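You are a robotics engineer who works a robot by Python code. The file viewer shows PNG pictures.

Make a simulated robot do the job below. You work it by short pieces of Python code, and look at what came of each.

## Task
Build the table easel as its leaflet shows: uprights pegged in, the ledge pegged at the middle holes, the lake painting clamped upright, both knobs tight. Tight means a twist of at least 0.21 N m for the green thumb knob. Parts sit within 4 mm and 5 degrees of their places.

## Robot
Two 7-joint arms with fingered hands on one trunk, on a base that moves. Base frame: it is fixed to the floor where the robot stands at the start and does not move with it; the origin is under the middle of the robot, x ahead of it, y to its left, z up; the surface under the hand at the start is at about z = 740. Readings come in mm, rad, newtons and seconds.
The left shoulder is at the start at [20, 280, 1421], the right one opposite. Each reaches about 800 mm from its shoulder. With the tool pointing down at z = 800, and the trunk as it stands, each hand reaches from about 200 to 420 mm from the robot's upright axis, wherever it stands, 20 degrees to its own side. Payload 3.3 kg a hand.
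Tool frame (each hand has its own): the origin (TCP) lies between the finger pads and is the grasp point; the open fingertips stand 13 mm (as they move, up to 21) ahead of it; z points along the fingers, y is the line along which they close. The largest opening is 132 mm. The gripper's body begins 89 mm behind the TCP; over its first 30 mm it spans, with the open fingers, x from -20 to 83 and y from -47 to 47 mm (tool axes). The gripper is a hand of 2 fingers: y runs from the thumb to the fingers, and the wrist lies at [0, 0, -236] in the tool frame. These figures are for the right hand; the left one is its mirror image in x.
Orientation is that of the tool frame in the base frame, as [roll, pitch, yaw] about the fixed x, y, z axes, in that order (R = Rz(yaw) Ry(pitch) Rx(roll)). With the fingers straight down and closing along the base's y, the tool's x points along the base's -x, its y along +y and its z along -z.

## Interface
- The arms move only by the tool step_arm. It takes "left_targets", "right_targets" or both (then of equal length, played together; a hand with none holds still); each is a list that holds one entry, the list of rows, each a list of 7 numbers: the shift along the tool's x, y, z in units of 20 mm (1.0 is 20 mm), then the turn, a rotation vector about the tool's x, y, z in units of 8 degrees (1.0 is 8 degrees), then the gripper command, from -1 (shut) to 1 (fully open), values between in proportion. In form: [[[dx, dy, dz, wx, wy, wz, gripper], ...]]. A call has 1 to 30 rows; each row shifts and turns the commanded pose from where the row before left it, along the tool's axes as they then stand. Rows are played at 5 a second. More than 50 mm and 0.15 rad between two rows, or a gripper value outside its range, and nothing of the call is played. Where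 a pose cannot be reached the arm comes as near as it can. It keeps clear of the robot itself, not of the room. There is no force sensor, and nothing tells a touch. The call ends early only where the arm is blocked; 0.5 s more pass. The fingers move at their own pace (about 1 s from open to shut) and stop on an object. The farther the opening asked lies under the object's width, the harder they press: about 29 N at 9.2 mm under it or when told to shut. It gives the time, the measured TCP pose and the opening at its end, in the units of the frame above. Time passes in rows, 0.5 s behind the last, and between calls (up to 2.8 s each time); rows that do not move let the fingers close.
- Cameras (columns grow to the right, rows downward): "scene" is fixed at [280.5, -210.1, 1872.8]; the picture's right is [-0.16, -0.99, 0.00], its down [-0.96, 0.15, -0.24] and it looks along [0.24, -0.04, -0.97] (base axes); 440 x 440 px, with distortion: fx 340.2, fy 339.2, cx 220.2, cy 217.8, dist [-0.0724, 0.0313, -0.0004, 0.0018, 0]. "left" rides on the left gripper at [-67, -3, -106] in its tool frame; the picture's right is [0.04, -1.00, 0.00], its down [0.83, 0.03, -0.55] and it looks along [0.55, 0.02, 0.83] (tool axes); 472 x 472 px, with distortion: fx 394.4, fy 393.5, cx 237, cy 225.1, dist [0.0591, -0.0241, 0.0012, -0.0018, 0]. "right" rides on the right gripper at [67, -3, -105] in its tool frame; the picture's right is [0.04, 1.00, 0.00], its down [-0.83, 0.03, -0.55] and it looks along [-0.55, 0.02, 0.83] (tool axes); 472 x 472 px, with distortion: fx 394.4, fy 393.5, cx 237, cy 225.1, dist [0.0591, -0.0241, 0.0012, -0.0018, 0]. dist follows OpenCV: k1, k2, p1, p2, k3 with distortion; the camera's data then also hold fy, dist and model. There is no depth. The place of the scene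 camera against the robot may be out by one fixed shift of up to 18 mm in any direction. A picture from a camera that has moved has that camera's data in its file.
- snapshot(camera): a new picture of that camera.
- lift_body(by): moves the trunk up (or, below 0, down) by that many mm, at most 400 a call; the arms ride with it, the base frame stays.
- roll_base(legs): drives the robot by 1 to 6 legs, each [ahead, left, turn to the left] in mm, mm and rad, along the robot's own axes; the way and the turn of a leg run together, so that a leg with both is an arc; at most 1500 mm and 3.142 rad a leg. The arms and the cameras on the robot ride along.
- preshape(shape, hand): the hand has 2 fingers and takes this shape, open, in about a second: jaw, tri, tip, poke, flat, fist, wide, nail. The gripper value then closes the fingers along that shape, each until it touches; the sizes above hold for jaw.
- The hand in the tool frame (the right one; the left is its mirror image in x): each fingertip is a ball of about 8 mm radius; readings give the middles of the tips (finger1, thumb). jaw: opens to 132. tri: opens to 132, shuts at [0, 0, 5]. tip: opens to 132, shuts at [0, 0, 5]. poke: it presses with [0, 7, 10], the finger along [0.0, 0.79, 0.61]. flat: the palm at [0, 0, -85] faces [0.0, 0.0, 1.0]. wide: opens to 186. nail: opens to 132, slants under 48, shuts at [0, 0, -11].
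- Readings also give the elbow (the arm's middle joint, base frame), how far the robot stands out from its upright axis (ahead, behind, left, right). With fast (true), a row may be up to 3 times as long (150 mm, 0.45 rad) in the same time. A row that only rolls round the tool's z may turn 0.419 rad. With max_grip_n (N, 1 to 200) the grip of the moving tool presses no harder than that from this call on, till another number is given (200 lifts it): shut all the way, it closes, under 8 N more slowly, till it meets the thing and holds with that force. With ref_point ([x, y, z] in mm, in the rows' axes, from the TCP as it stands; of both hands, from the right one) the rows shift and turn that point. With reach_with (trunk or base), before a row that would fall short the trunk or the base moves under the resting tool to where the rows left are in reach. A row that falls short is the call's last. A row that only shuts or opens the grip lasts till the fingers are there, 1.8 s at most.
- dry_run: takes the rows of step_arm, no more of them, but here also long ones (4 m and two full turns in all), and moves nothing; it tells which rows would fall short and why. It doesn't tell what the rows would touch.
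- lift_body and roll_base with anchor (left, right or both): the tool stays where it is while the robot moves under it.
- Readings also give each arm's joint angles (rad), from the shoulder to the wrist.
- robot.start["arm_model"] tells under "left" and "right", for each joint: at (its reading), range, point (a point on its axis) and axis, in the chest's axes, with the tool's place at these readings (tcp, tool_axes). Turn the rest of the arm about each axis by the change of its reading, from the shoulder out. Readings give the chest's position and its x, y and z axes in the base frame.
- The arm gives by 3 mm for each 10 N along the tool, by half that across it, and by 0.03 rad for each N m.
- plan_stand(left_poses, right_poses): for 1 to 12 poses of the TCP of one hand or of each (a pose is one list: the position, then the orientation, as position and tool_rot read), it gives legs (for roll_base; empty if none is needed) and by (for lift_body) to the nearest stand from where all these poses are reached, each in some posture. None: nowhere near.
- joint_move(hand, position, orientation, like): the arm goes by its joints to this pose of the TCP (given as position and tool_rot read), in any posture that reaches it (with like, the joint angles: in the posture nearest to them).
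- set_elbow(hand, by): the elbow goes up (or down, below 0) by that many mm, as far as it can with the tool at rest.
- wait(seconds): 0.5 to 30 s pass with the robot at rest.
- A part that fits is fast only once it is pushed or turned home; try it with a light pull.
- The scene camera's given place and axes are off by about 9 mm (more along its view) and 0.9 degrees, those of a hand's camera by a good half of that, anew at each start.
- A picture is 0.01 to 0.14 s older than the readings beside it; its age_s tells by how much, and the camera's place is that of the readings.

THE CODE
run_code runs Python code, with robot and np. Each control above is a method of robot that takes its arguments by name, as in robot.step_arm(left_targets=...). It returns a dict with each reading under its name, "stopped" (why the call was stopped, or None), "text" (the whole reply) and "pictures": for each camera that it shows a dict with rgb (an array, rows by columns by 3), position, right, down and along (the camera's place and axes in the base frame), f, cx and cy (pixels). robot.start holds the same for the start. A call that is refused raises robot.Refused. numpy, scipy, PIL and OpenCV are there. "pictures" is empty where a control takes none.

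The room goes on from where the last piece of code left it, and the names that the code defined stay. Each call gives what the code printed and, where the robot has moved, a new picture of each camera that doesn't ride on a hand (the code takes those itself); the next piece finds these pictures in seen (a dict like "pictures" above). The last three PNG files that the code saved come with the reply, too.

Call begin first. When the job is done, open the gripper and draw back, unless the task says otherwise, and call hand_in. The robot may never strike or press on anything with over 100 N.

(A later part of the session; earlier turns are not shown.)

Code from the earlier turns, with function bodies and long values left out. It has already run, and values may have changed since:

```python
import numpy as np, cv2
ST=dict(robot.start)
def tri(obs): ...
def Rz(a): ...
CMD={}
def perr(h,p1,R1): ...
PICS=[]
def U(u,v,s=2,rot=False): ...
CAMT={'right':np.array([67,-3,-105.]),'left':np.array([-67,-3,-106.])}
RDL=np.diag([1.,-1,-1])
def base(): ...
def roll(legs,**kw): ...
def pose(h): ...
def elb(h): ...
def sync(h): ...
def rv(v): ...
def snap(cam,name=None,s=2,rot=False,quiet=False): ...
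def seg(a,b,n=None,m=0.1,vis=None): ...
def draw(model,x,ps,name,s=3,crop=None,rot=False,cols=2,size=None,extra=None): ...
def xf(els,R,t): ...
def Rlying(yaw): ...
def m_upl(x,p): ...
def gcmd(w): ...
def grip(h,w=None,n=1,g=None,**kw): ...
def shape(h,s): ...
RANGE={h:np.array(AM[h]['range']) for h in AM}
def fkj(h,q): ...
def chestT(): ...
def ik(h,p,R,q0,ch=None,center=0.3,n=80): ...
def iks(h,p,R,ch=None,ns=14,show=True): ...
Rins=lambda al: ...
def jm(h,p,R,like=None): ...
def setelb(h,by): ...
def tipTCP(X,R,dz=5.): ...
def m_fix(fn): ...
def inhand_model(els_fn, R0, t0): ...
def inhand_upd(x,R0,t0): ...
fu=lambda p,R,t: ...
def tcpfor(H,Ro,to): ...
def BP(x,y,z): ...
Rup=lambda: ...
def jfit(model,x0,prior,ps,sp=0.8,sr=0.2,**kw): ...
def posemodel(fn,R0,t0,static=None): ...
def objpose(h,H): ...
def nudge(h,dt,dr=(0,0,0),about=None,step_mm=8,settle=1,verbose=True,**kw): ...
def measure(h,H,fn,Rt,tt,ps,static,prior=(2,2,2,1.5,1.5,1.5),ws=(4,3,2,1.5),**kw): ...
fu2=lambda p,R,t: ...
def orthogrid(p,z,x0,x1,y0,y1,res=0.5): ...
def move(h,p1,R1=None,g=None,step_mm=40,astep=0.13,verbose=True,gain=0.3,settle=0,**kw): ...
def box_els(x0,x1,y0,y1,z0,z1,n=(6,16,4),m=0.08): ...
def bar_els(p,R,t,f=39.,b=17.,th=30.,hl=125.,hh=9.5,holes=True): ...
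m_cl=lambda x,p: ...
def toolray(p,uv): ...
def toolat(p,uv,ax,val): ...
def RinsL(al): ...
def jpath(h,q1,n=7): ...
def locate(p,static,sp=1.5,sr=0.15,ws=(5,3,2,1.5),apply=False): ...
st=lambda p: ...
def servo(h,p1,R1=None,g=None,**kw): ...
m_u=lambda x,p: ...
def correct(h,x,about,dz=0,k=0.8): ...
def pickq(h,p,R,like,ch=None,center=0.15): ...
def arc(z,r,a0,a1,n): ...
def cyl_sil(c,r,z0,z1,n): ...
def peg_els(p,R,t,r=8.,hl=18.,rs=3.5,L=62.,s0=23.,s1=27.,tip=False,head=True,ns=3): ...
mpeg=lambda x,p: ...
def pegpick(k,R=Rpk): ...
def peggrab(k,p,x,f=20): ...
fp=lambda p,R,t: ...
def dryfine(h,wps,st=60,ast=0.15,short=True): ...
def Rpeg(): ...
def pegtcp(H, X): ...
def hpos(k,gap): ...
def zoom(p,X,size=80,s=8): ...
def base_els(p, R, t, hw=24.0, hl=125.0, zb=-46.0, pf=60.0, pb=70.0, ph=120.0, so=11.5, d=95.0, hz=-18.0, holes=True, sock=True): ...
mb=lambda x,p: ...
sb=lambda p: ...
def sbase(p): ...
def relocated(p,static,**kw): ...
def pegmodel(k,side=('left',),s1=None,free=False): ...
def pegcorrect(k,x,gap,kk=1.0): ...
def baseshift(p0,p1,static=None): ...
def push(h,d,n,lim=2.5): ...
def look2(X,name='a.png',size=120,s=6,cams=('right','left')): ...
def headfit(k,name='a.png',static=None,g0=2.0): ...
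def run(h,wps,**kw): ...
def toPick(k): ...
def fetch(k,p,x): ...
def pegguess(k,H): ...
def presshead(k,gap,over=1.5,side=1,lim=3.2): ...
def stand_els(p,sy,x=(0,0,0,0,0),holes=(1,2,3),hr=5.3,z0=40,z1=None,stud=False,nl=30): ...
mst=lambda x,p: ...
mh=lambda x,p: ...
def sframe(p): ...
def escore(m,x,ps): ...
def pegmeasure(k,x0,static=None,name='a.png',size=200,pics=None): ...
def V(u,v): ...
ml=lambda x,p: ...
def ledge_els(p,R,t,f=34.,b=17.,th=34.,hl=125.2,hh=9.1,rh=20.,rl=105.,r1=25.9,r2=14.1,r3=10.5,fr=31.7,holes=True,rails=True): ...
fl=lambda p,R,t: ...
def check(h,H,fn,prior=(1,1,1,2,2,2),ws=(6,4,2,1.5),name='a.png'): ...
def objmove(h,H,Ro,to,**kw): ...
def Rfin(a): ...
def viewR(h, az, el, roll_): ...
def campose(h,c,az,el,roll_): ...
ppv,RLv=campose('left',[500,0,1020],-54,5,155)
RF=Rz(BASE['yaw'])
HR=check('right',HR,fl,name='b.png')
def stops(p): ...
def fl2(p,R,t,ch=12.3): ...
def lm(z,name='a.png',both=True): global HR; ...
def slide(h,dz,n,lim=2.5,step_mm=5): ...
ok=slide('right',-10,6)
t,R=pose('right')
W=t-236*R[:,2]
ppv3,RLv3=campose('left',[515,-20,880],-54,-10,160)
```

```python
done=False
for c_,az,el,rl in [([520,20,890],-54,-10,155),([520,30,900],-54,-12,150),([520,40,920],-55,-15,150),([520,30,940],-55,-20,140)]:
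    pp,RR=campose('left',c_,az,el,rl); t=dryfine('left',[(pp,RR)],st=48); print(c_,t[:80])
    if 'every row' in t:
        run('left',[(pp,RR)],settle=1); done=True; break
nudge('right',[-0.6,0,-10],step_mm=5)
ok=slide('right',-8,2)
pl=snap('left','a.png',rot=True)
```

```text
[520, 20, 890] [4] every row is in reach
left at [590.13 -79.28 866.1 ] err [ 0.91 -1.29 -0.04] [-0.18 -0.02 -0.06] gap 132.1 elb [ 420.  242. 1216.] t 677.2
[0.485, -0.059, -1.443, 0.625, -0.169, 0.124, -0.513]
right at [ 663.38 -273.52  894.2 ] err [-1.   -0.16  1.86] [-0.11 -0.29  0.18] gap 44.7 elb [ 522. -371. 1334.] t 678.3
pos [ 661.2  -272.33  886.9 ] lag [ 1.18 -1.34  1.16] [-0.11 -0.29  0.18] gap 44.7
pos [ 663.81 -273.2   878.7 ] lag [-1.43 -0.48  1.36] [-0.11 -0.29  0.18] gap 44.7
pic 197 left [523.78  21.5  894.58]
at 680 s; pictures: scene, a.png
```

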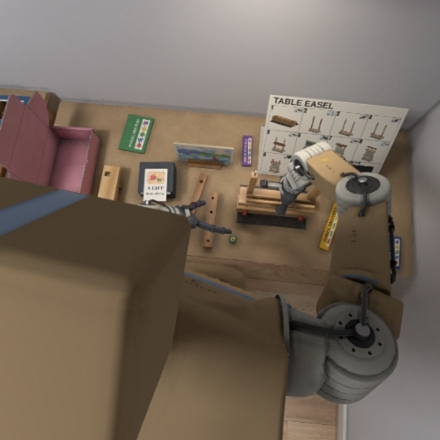

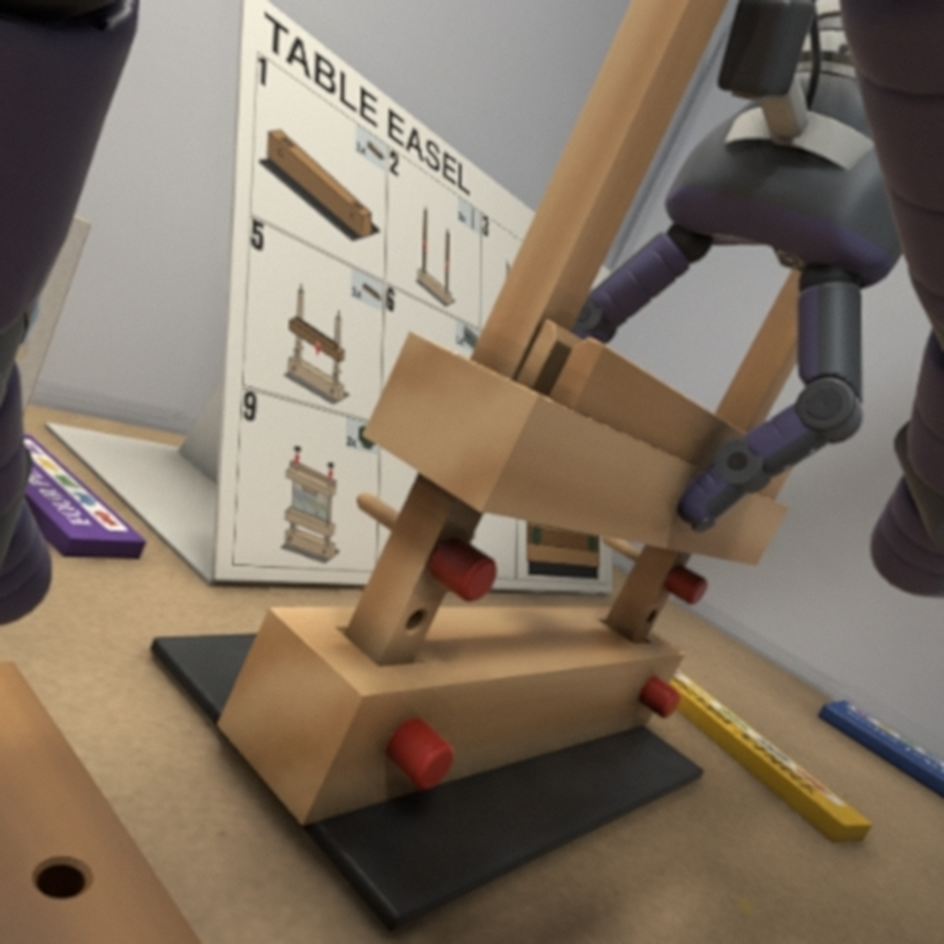

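```python
ok=slide('right',-6,2,step_mm=3)
for i in range(6):
    nudge('right',[0,0,-1.5],step_mm=3,verbose=False); e,a=perr('right',*CMD['right']); print(pose('right')[0],e)
    if e[2]<-1.0: break
pl=snap('left','a.png',rot=True)
HR=check('right',HR,fl,name='b.png'); print(objpose('right',HR))
```

```text
pos [ 662.14 -273.53  872.5 ] lag [ 0.24 -0.14  1.56] [-0.11 -0.29  0.18] gap 44.7
pos [ 664.22 -273.19  866.3 ] lag [-1.84 -0.48  1.76] [-0.11 -0.29  0.18] gap 44.7
[ 661.84 -274.75  864.4 ] [0.54 1.08 2.16]
[ 662.4  -272.95  863.5 ] [-0.02 -0.73  1.56]
[ 662.35 -273.17  863.2 ] [ 0.03 -0.51  0.36]
[ 662.7  -273.28  863.  ] [-0.31 -0.39 -0.94]
[ 662.48 -273.24  862.7 ] [-0.1  -0.44 -2.14]
pic 198 left [523.26  21.8  894.88]
fit n 53 med px 0.30 
 x [-0.02 -0.23 -0.1  -0.86 -0.23 -0.32] 
 sd [0.26 0.07 0.14 0.18 0.1  0.03]
(array([[ 1.  , -0.  , -0.01],
       [ 0.  ,  1.  , -0.  ],
       [ 0.01,  0.  ,  1.  ]]), array([ 670.61, -274.  ,  872.85]))
at 684 s; pictures: scene, a.png, b.png
```

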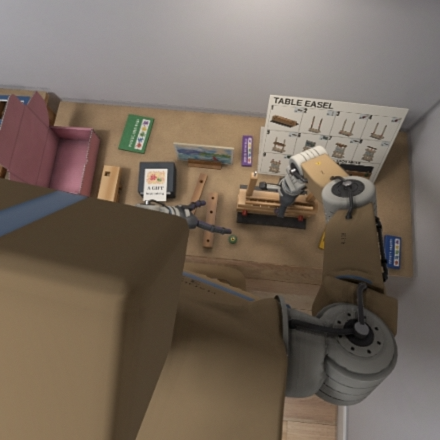

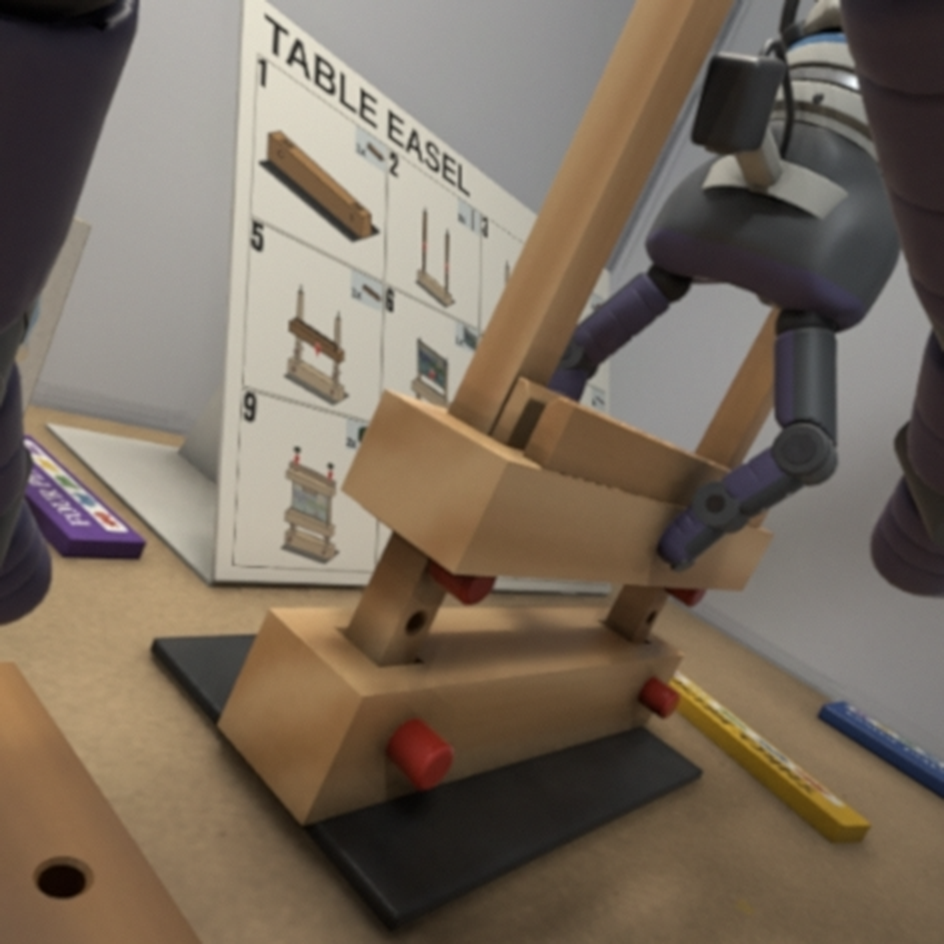

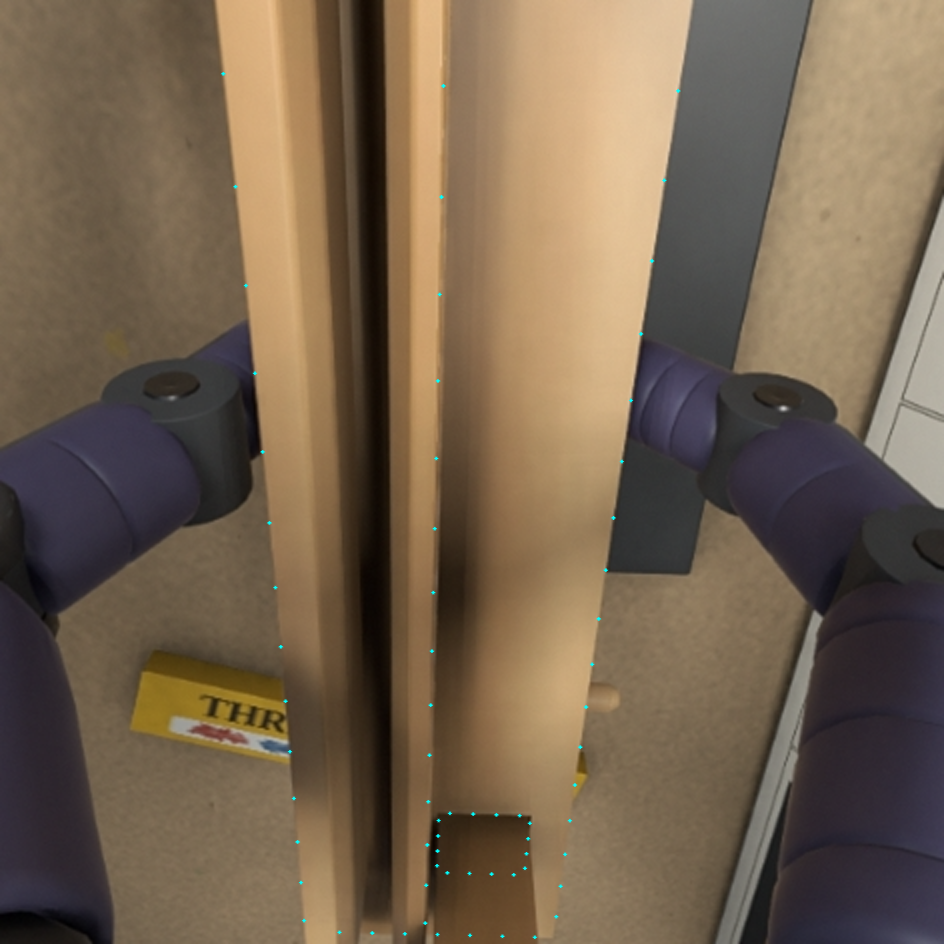

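```python
nudge('right',[0,0,1.8],verbose=False)
grip('right',56,n=2); grip('right',72,n=2)
pl=snap('left','b.png',rot=True)
p0,R0=CMD['right']
move('right',p0+[0,0,70],step_mm=15)
pr=snap('right','a.png')
run('right',[(p0+[0,0,110],R0),(p0+[-130,0,130],R0)],step_mm=30)
pl=snap('left','c.png',rot=True)
```

```text
right gap 55.4 [[-0.2, 34.3, 4.9], [-0.6, -35.9, 3.7]] pos [ 663.41 -272.47  861.1 ]
right gap 70.5 [[0.1, 44.2, 4.9], [-0.3, -43.9, 3.8]] pos [ 663.39 -272.38  861.2 ]
pic 200 left [523.71  21.38 894.68]
right at [ 662.48 -273.65  929.9 ] err [-0.1  -0.02  2.46] [ 0.06 -0.   -0.02] gap 70.5 elb [ 525. -392. 1358.] t 688.0
pic 201 right [ 661.26 -221.97 1045.11]
right at [ 532.35 -274.    990.1 ] err [0.03 0.33 2.26] [ 0.06 -0.   -0.02] gap 70.4 elb [ 474. -476. 1384.] t 690.4
[1.192, 0.859, -1.871, 1.977, -1.011, -0.408, 2.58]
pic 202 left [523.83  21.39 894.79]
at 690 s; pictures: scene, b.png, a.png, c.png
```

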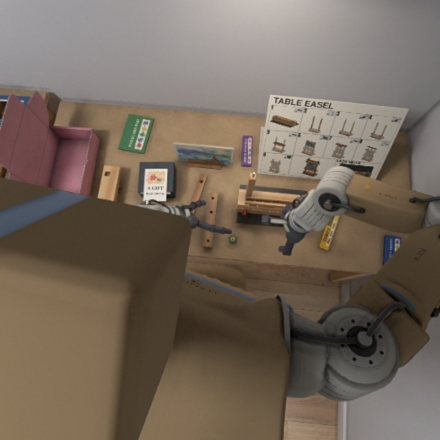

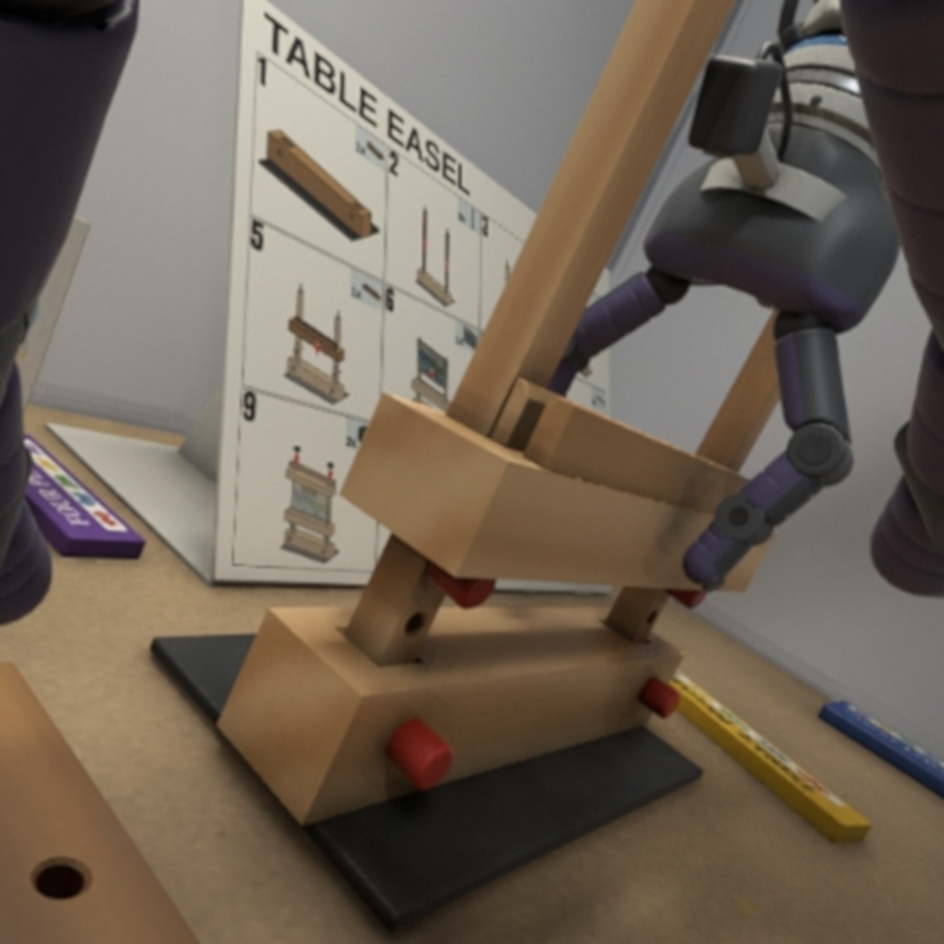

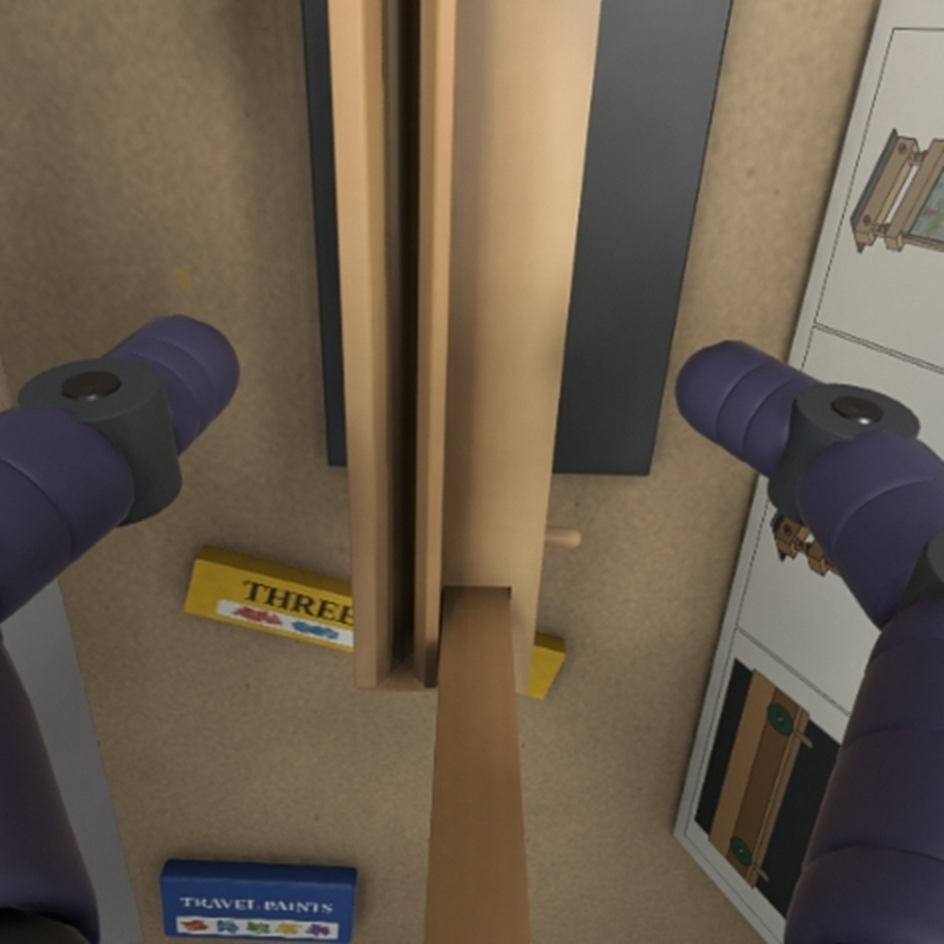

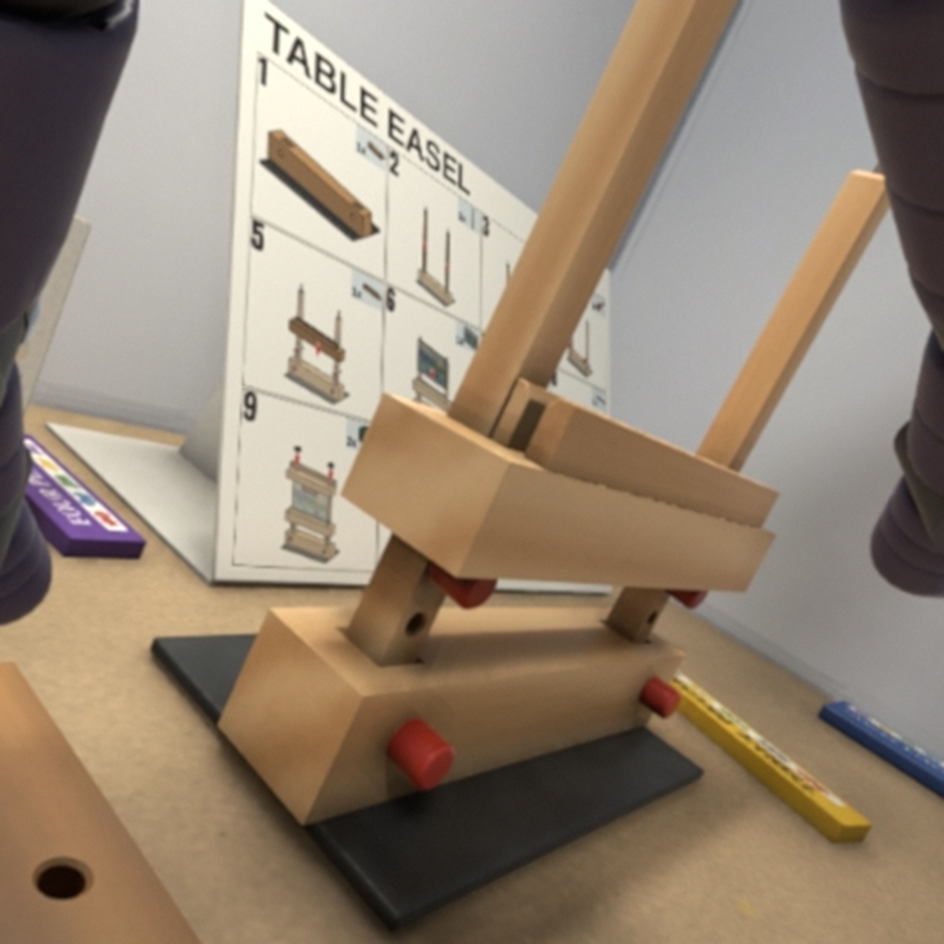

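```python
pl=PICS[202]; pr=PICS[201]
def m_all(x,p):
    E=ledge_els(p,rv(np.radians(x[3:6]))@RF,BP(0,0,872.3)+x[:3],holes=False,rails=False)
    E+=stand_els(p,1,np.r_[0,0,x[6],x[7],x[10]],holes=(),z0=140,stud=False) if p['cam']=='left' else []
    E+=stand_els(p,-1,np.r_[0,0,x[8],x[9],x[11]],holes=(),z0=140,stud=False)
    return E+sbase(p)
x,m,xa=jfit(m_all,np.zeros(12),[1,1,2,1,2,.5,1,1,1,1,1,1],[pl,pr],sp=2,sr=.2,ws=(5,3,2,1.5))
draw(m,xa,[pl,pr],'a.png',s=2)
```

```text
x [-2.88  2.41 -0.5   0.01  0.49 -0.02  0.58 -0.27  1.17 -0.63 -0.02 -0.21] 
cams [[ 1.41 -1.57 -0.41  0.06  0.26  0.12]
 [-2.06  3.81  6.15  0.02 -1.19 -0.09]]
at 690 s; pictures: a.png
```

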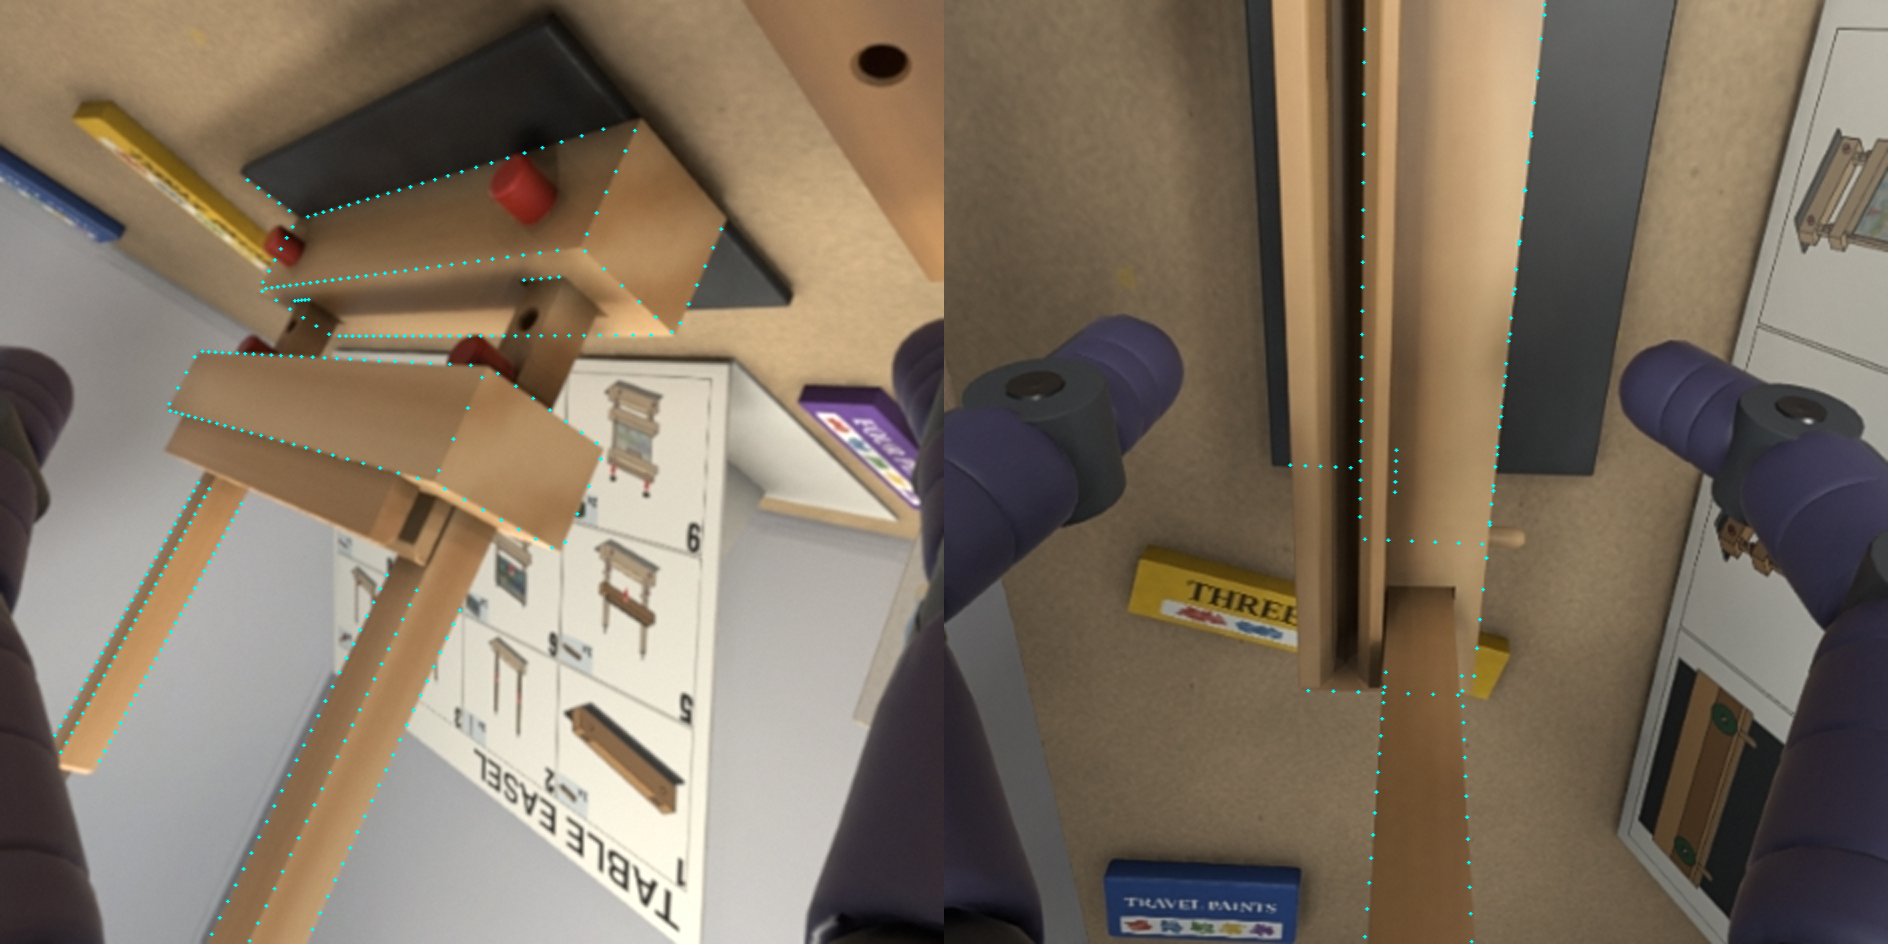

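```python
ids=[]
for c_,az,el,rl,nm in [([520,0,930],-3,-22,170,'a.png'),([590,200,950],-45,-25,165,'b.png')]:
    pp,RR=campose('left',c_,az,el,rl); t=dryfine('left',[(pp,RR)],st=48); print(c_,pp,pp-236*RR[:,2],t[:200])
```

```text
[520, 0, 930] [635.11  -7.05 880.66] [ 502.23   22.56 1073.43] [6] every row is in reach
[590, 200, 950] [668.76 119.49 894.78] [ 604.21  231.74 1092.09] [5] every row is in reach
at 690 s; pictures: scene
```

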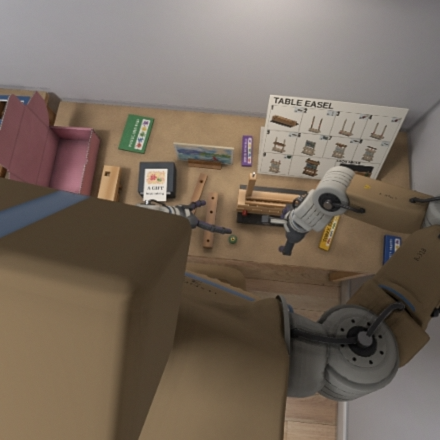

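```python
ids=[]
for c_,az,el,rl,nm in [([520,0,930],-3,-22,170,'a.png'),([590,200,950],-45,-25,165,'b.png')]:
    pp,RR=campose('left',c_,az,el,rl)
    run('left',[(pp,RR)],settle=1)
    ids.append(snap('left',nm,rot=True)['id'])
```

```text
left at [635.    -7.96 879.9 ] err [0.11 0.9  0.76] [ 0.  -0.1 -0.1] gap 132.1 elb [ 393.  234. 1208.] t 692.6
[0.398, -0.089, -1.445, 0.942, 0.305, -0.85, -0.248]
pic 203 left [523.64   1.25 934.25]
left at [669.69 120.67 894.6 ] err [-0.93 -1.18  0.18] [-0.09 -0.01  0.2 ] gap 132.1 elb [ 446.  379. 1250.] t 695.1
[0.611, 0.417, -1.237, 1.126, -0.534, -0.243, -0.438]
pic 204 left [595.97 200.88 954.36]
at 695 s; pictures: scene, a.png, b.png
```

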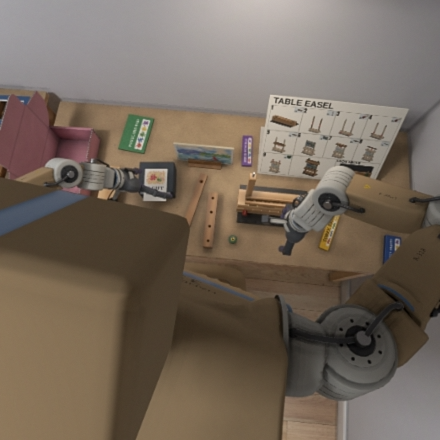

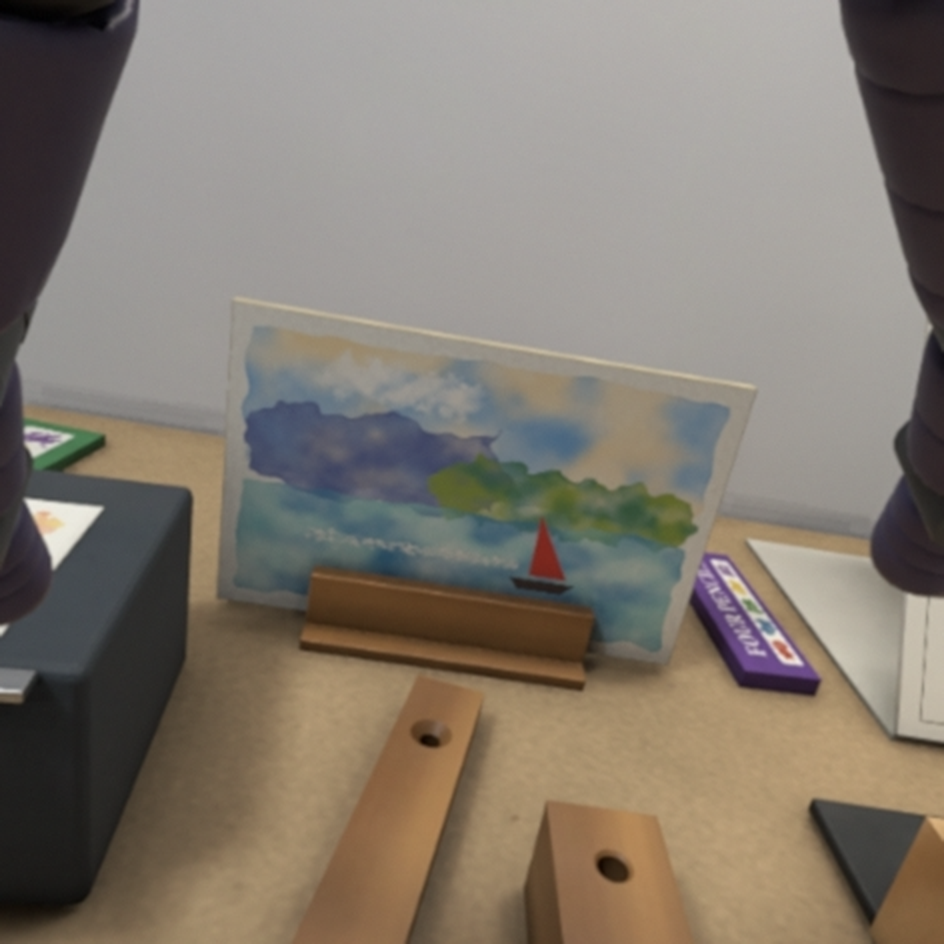

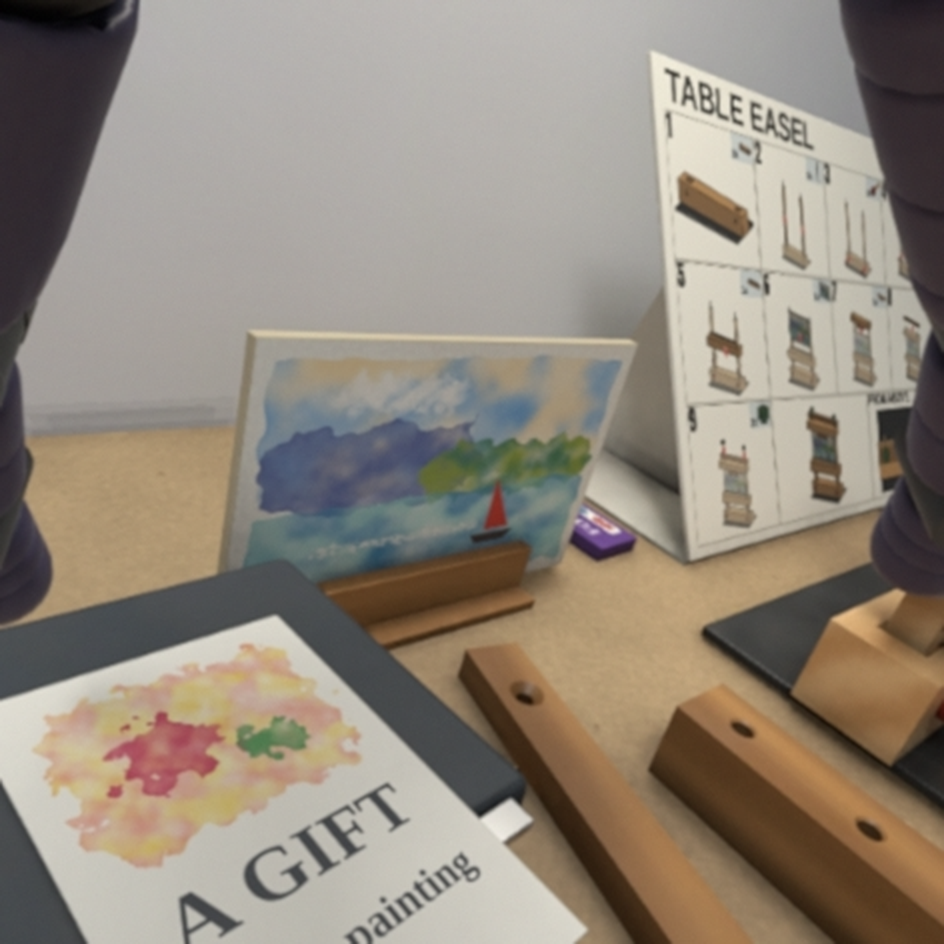

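```python
pa,pb=PICS[203],PICS[204]
u=lambda a,b:U(a,b,2,True)
TLf,e1=tri([(pa,u(235,302)),(pb,u(257,337))]); TRf,e2=tri([(pa,u(756,389)),(pb,u(636,346))]); BRf,e3=tri([(pa,u(669,662)),(pb,u(560,565))])
print(TLf,e1,TRf,e2,BRf,e3,np.linalg.norm(TLf-TRf),np.linalg.norm(TRf-BRf))
def paint_els(p,R,t,hw=90,H=125,ht=4,zlo=None,bottom=True):
    # origin: middle of the top edge; local -x is the picture side
    E=[]; z0=-H if zlo is None else zlo
    for y,sy in((-hw,-1),(hw,1)):
        E.append(seg([-ht,y,0],[ht,y,0],2,0.3,[[0,sy,0],[0,0,1]]))
        for x_,sx in((-ht,-1),(ht,1)): E.append(seg([x_,y,z0],[x_,y,0],14,0.05,[[sx,0,0],[0,sy,0]]))
    for x_,sx in((-ht,-1),(ht,1)): E.append(seg([x_,-hw,0],[x_,hw,0],24,0.03,[[sx,0,0],[0,0,1]]))
    if bottom:
        E.append(seg([-ht,-hw,-H],[-ht,-hw+26,-H],5,0.1,[[-1,0,0]])); E.append(seg([-ht,hw-26,-H],[-ht,hw,-H],5,0.1,[[-1,0,0]]))
    return xf(E,R,t)
d=TLf-TRf; yawP=np.degrees(np.arctan2(-d[0],d[1])); tP0=(TLf+TRf)/2+Rz(yawP)@[3.5,0,0]; print(yawP,tP0)
mP=lambda x,p: paint_els(p,rv(np.radians(x[3:6]))@Rz(yawP),tP0+x[:3],x[6],x[7],x[8])
x,m,xa=jfit(mP,np.r_[np.zeros(6),np.linalg.norm(d)/2,np.linalg.norm(TRf-BRf),3.5],[3,3,3,.3,3,2,3,4,1.5],[pa,pb],ws=(4,3,2,1.5))
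draw(m,xa,[pa,pb],'a.png',s=3,crop=tP0+[0,0,-60],size=300,rot=True)
xP=x
```

```text
[822.56  80.14 872.46] [0.28, 0.28] [ 822.81 -119.88  872.08] [0.48, 0.48] [ 822.68 -120.09  744.17] [0.94, 0.94] 200.01852985082786 127.90896595831296
0.07043483257393915 [826.18 -19.86 872.27]
x [ -0.42   0.18   0.37   0.3    0.45   0.69 101.09 127.46   3.16] 
cams [[ 0.52 -0.12 -0.45  0.06  0.03 -0.1 ]
 [-0.55  0.13  0.48 -0.03  0.01 -0.02]]
at 695 s; pictures: a.png
```

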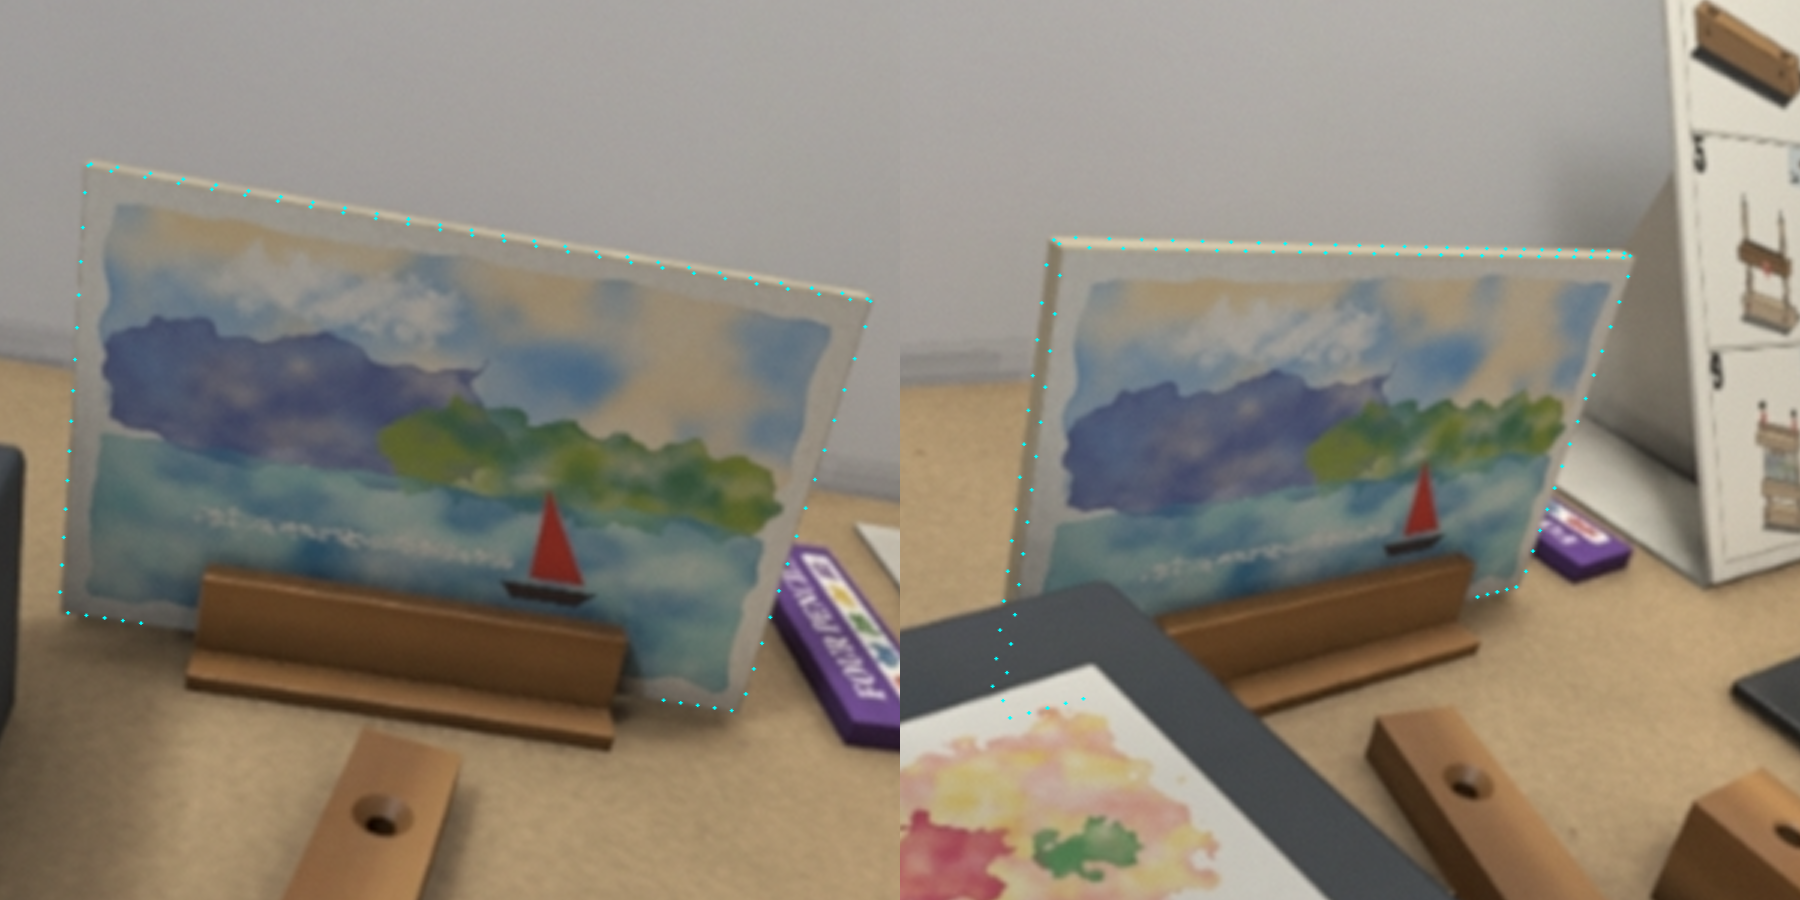

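```python
tP=tP0+xP[:3]; RP=Rz(yawP+xP[5]); PD=dict(hw=100.5,H=127.3,ht=3.1)
fp=lambda p,R,t: paint_els(p,R,t,**PD)
for bx,by,cz in [(330,60,1380),(335,120,1380),(335,120,1420),(330,160,1380)]:
    print('=== base',bx,by,cz)
    for nm,pp in [('pick',[826,-20,862]),('up',[826,-20,1020]),('mid',[600,-20,1030]),('mid2',[600,-272,1030]),('place',[651,-272,990])]:
        q,e,mg,el=ik('right',pp,Rfin(0),[1.2,0.6,-1.8,1.3,-1.0,0,2.0],ch=[bx+2,by,cz],center=0.15)
        print(nm,q.round(2),'e %.1f m %.2f'%(e,mg),el.round(0))
print(RANGE['right'])
```

```text
=== base 330 60 1380
pick [ 1.21 -0.37 -2.57  0.24 -0.15  0.93  3.  ] e 173.5 m 0.00 [ 589.  -95. 1271.]
up [ 1.58 -0.37 -2.57  0.49 -0.93  0.86  2.73] e 9.0 m 0.00 [ 614.  -99. 1360.]
mid [ 1.46  0.08 -1.64  1.95 -1.47 -0.15  3.  ] e 89.9 m 0.00 [ 638. -215. 1348.]
mid2 [ 1.81  0.96 -2.13  2.27 -1.2  -0.13  2.82] e 0.0 m 0.18 [ 531. -444. 1411.]
place [ 1.62  0.87 -2.04  1.96 -1.16 -0.13  2.63] e 0.0 m 0.31 [ 554. -425. 1379.]
=== base 335 120 1380
pick [ 1.21 -0.26 -2.57  0.26 -0.38  0.91  3.  ] e 170.1 m 0.00 [ 601.  -65. 1259.]
up [ 1.61 -0.1  -2.18  0.72 -1.16  0.48  2.48] e 0.0 m 0.30 [ 640. -106. 1376.]
mid [ 1.48  0.29 -1.68  2.15 -1.47 -0.15  3.  ] e 84.9 m 0.00 [ 638. -215. 1354.]
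mid2 [ 1.78  1.2  -2.07  2.21 -1.28 -0.11  2.54] e 0.0 m 0.18 [ 481. -421. 1396.]
place [ 1.61  1.05 -2.02  1.91 -1.17 -0.11  2.4 ] e 0.0 m 0.30 [ 519. -399. 1377.]
=== base 335 120 1420
pick [ 1.16 -0.21 -2.57  0.27 -0.26  0.83  3.  ] e 208.7 m 0.00 [ 581.  -58. 1269.]
up [ 1.5  -0.16 -2.26  0.58 -1.1   0.51  2.46] e 0.0 m 0.24 [ 635.  -91. 1384.]
mid [ 1.34  0.29 -1.68  2.05 -1.47 -0.28  3.  ] e 65.7 m 0.00 [ 631. -215. 1354.]
mid2 [ 1.59  1.18 -2.02  2.12 -1.2  -0.21  2.47] e 0.0 m 0.27 [ 487. -418. 1412.]
place [ 1.41  1.03 -1.91  1.81 -1.12 -0.19  2.32] e 0.0 m 0.34 [ 521. -395. 1385.]
=== base 330 160 1380
pick [ 1.21 -0.19 -2.57  0.25 -0.32  0.93  3.  ] e 155.2 m 0.00 [ 604.  -48. 1260.]
up [ 1.61  0.01 -2.15  0.78 -1.17  0.43  2.42] e 0.0 m 0.30 [ 639.  -98. 1379.]
mid [ 1.54  0.43 -1.75  2.2  -1.43 -0.14  3.  ] e 66.5 m 0.00 [ 623. -215. 1370.]
mid2 [ 1.72  1.31 -1.97  2.09 -1.33 -0.09  2.34] e 0.0 m 0.13 [ 449. -393. 1386.]
place [ 1.6   1.13 -2.    1.8  -1.18 -0.08  2.23] e 0.0 m 0.29 [ 496. -370. 1375.]
[[-1.15  2.97]
 [-0.4   2.57]
 [-2.57  2.57]
 [ 0.03  2.51]
 [-1.47  1.47]
 [-2.01  2.01]
 [-3.    3.  ]]
at 695 s; pictures: none, as the robot has not moved
```

```python
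for bx,by,cz in [(335,165,1280),(335,165,1220),(335,165,1160),(300,165,1200)]:
    print('=== R base',bx,by,cz)
    for nm,pp in [('pick',[826,-20,862]),('up',[826,-20,900])]:
        q,e,mg,el=ik('right',pp,Rfin(0),[1.2,0.6,-1.8,1.3,-1.0,0,2.0],ch=[bx+2,by,cz],center=0.15)
        print(nm,q.round(2),'e %.1f m %.2f'%(e,mg),el.round(0))
RLp=Rz(90)@RDL; RLm=Rz(-90)@RDL
print(RLp@CAMT['left'],RLm@CAMT['left'])
for bx,by,cz in [(335,-200,1300),(335,-300,1300),(335,-340,1380),(300,-340,1450)]:
    print('=== L base',bx,by,cz)
    for nm,pp in [('pick',[826,-20,862]),('up',[826,-20,940]),('mid',[600,-20,1030]),('place',[651,-272,990]),('high',[660,-272,1100])]:
      for RR,j7 in ((RLp,1.),(RLm,-2)):
        q,e,mg,el=ik('left',pp,RR,[1.2,0.6,-1.8,1.3,-1.0,0,j7],ch=[bx+2,by,cz],center=0.15)
        print(nm,q.round(2),'e %.1f m %.2f'%(e,mg),el.round(0))
```

```text
=== R base 335 165 1280
pick [ 1.45 -0.02 -2.13  0.63 -1.13  0.37  2.33] e 0.0 m 0.34 [ 640.  -84. 1234.]
up [ 1.56  0.04 -2.11  0.79 -1.16  0.37  2.4 ] e 0.0 m 0.30 [ 644. -100. 1265.]
=== R base 335 165 1220
pick [ 1.63  0.06 -2.12  0.86 -1.17  0.4   2.44] e 0.0 m 0.29 [ 645. -106. 1224.]
up [ 1.73  0.07 -2.15  0.95 -1.18  0.46  2.49] e 0.0 m 0.28 [ 643. -111. 1254.]
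=== R base 335 165 1160
pick [ 1.79  0.07 -2.18  0.98 -1.19  0.51  2.51] e 0.0 m 0.28 [ 641. -112. 1211.]
up [ 1.89  0.07 -2.22  1.02 -1.19  0.6   2.53] e 0.0 m 0.27 [ 635. -110. 1239.]
=== R base 300 165 1200
pick [ 1.64 -0.13 -2.53  0.56 -0.98  0.83  2.49] e 0.0 m 0.03 [ 605.  -59. 1200.]
up [ 1.73 -0.12 -2.5   0.61 -1.05  0.85  2.46] e 0.0 m 0.06 [ 604.  -62. 1227.]
[ -3. -67. 106.] [  3.  67. 106.]
=== L base 335 -200 1300
pick [ 1.41 -0.09 -2.25  0.52 -1.05  0.46  2.37] e 0.0 m 0.31 [ 634.   33. 1237.]
pick [ 1.42 -0.09 -2.28  0.55 -1.03  0.47 -0.74] e 0.0 m 0.29 [ 635.   35. 1239.]
up [ 1.6   0.03 -2.08  0.81 -1.21  0.37  2.41] e 0.0 m 0.26 [ 645.   66. 1297.]
up [ 1.62  0.03 -2.14  0.84 -1.17  0.41 -0.69] e 0.0 m 0.30 [ 645.   66. 1302.]
mid [ 1.93  0.41 -1.85  2.33 -1.25  0.16  3.  ] e 93.8 m 0.00 [ 614.  174. 1394.]
mid [ 2.07  0.36 -2.02  2.34 -1.07  0.17  0.34] e 0.0 m 0.18 [ 605.  162. 1425.]
place [ 1.61 -0.4  -1.66  1.   -1.47  0.09  3.  ] e 32.4 m 0.00 [ 609.  -58. 1309.]
place [ 1.81 -0.4  -1.96  1.17 -1.18  0.39  0.13] e 41.2 m 0.00 [ 605.  -56. 1354.]
high [ 2.   -0.4  -1.71  1.   -1.47  0.5   3.  ] e 36.3 m 0.00 [ 588.  -57. 1404.]
high [ 2.21 -0.4  -2.01  1.21 -1.03  0.78  0.21] e 33.2 m 0.00 [ 566.  -55. 1446.]
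=== L base 335 -300 1300
pick [ 1.39  0.2  -2.01  0.63 -1.14  0.26  2.1 ] e 0.0 m 0.32 [ 637.   14. 1239.]
pick [ 1.41  0.2  -2.05  0.66 -1.12  0.29 -1.  ] e 0.0 m 0.35 [ 637.   15. 1241.]
up [ 1.63  0.3  -2.09  0.95 -1.19  0.33  2.28] e 0.0 m 0.28 [ 639.   43. 1304.]
up [ 1.64  0.29 -2.12  0.97 -1.16  0.35 -0.84] e 0.0 m 0.31 [ 639.   43. 1307.]
mid [ 2.15  0.74 -2.16  2.43 -1.14  0.14  3.  ] e 32.4 m 0.00 [ 554.  161. 1414.]
mid [ 2.14  0.75 -2.15  2.43 -1.16  0.14  0.02] e 0.0 m 0.08 [ 555.  162. 1411.]
place [ 1.58 -0.09 -1.6   1.58 -1.47  0.    3.  ] e 55.6 m 0.00 [ 640.  -72. 1304.]
place [ 1.88 -0.14 -1.98  1.68 -1.09  0.26  0.25] e 0.0 m 0.26 [ 627.  -85. 1376.]
high [ 1.92 -0.08 -1.58  1.57 -1.47  0.35  3.  ] e 56.1 m 0.00 [ 623.  -70. 1400.]
high [ 2.2  -0.11 -1.95  1.67 -1.05  0.58  0.25] e 0.0 m 0.29 [ 589.  -77. 1462.]
=== L base 335 -340 1380
pick [ 1.18  0.07 -2.57  0.28 -0.59  0.78  2.46] e 40.6 m 0.00 [ 614.  -54. 1249.]
pick [ 1.18  0.07 -2.57  0.28 -0.59  0.78 -0.68] e 40.7 m 0.00 [ 614.  -54. 1249.]
up [ 1.39  0.26 -2.03  0.61 -1.12  0.3   2.03] e 0.0 m 0.34 [ 634.   -7. 1318.]
up [ 1.4   0.27 -2.07  0.64 -1.1   0.32 -1.08] e 0.0 m 0.37 [ 634.   -6. 1320.]
mid [ 1.8   0.91 -2.13  2.31 -1.2  -0.14  2.9 ] e 0.0 m 0.10 [ 548.  157. 1412.]
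mid [ 1.81  0.91 -2.15  2.31 -1.19 -0.14 -0.24] e 0.0 m 0.20 [ 549.  156. 1414.]
place [ 1.35  0.04 -1.63  1.59 -1.47 -0.23  3.  ] e 25.7 m 0.00 [ 637.  -75. 1315.]
place [ 1.63 -0.03 -2.04  1.68 -1.1   0.02  0.13] e 0.0 m 0.37 [ 643.  -93. 1387.]
high [ 1.68  0.05 -1.61  1.73 -1.47  0.1   3.  ] e 55.1 m 0.00 [ 643.  -71. 1413.]
high [ 1.98 -0.01 -2.    1.8  -1.06  0.31  0.23] e 0.0 m 0.39 [ 624.  -86. 1487.]
=== L base 300 -340 1450
pick [ 1.04  0.05 -2.57  0.05 -0.03  0.97  3.  ] e 176.1 m 0.00 [ 575.  -36. 1314.]
pick [ 1.04  0.05 -2.57  0.05 -0.03  0.97 -0.13] e 176.5 m 0.00 [ 575.  -36. 1313.]
up [ 1.17  0.03 -2.57  0.05 -0.11  1.1   2.94] e 160.2 m 0.00 [ 589.  -34. 1343.]
up [ 1.18  0.03 -2.57  0.07 -0.12  1.08 -0.21] e 165.8 m 0.00 [ 590.  -34. 1347.]
mid [ 1.47  0.86 -1.98  1.99 -1.15 -0.25  2.67] e 0.0 m 0.31 [ 526.  145. 1420.]
mid [ 1.5   0.85 -2.02  2.   -1.13 -0.24 -0.47] e 0.0 m 0.34 [ 528.  144. 1424.]
place [ 1.23 -0.01 -1.71  1.22 -1.32 -0.27  2.79] e 0.0 m 0.14 [ 590.  -90. 1349.]
place [ 1.37 -0.05 -1.98  1.29 -1.14 -0.08 -0.21] e 0.0 m 0.33 [ 599.  -99. 1382.]
high [ 1.56  0.01 -1.76  1.47 -1.39  0.01  3.  ] e 5.8 m 0.00 [ 609.  -82. 1444.]
high [ 1.74 -0.04 -2.04  1.55 -1.1   0.19  0.02] e 0.0 m 0.36 [ 605.  -95. 1489.]
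at 695 s; pictures: none, as the robot has not moved
```

```python
run('left',[([600,170,1000],CMD['left'][1]),([560,200,1130],RLv)])
grip('right',30,n=1)
run('right',[([520,-274,1000],Rfin(0))])
b,hd=base(); print(b,hd)
d=Rz(-hd)[:2,:2]@(np.array([260,160])-b)
roll([[float(d[0]),float(d[1]),0.0]]); sync('left'); sync('right')
print(pose('left')[0],pose('right')[0])
run('right',[([560,-60,1000],Rfin(0))])
b,hd=base()
d=Rz(-hd)[:2,:2]@(np.array([335,160])-b)
roll([[float(d[0]),float(d[1]),0.0]]); sync('left'); sync('right')
print(pose('left')[0],pose('right')[0],ST['right_joint angles'])
```

```text
left at [ 560.1   199.18 1130.1 ] err [-0.1   0.82 -0.1 ] [ 0.2   0.1  -0.18] gap 132.1 elb [ 319.  561. 1374.] t 698.6
[0.25, 1.297, -1.014, 2.087, -0.194, 0.244, -0.326]
right gap 30.5 [[0.0, 23.5, 4.6], [0.1, -22.5, 5.2]] pos [ 533.53 -274.52  990.9 ]
right at [ 521.52 -272.93 1000.  ] err [-1.52 -1.07  0.  ] [0.17 0.09 0.14] gap 30.5 elb [ 493. -460. 1386.] t 701.4
[1.251, 0.768, -1.923, 2.042, -1.141, -0.463, 2.787]
[259.37   3.68] 0.18957622416400888
base T (array([260.77, 160.44]), np.float64(0.2468720036770904)) stands out [370.0, 299.0, 626.0, 530.0]
[ 559.52  354.07 1128.9 ] [ 522.87 -117.53 1001.3 ]
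right at [ 558.06  -62.83 1000.4 ] err [ 1.94  2.83 -0.4 ] [ 0.11 -0.02  0.2 ] gap 30.5 elb [ 531. -246. 1382.] t 704.3
[1.262, 0.545, -1.864, 1.869, -1.206, -0.386, 2.868]
STOPPED stopped in leg 1: the robot was blocked (the scanner: something stands in the base's way); the commanded pose is now the measured one
base T (array([310.01, 158.45]), np.float64(0.2468720036770904)) stands out [378.0, 305.0, 625.0, 473.0]
[ 608.62  354.95 1128.4 ] [ 607.7   -61.61 1002.4 ] [1.262, 0.55, -1.862, 1.868, -1.199, -0.38, 2.857]
at 708 s; pictures: scene
```

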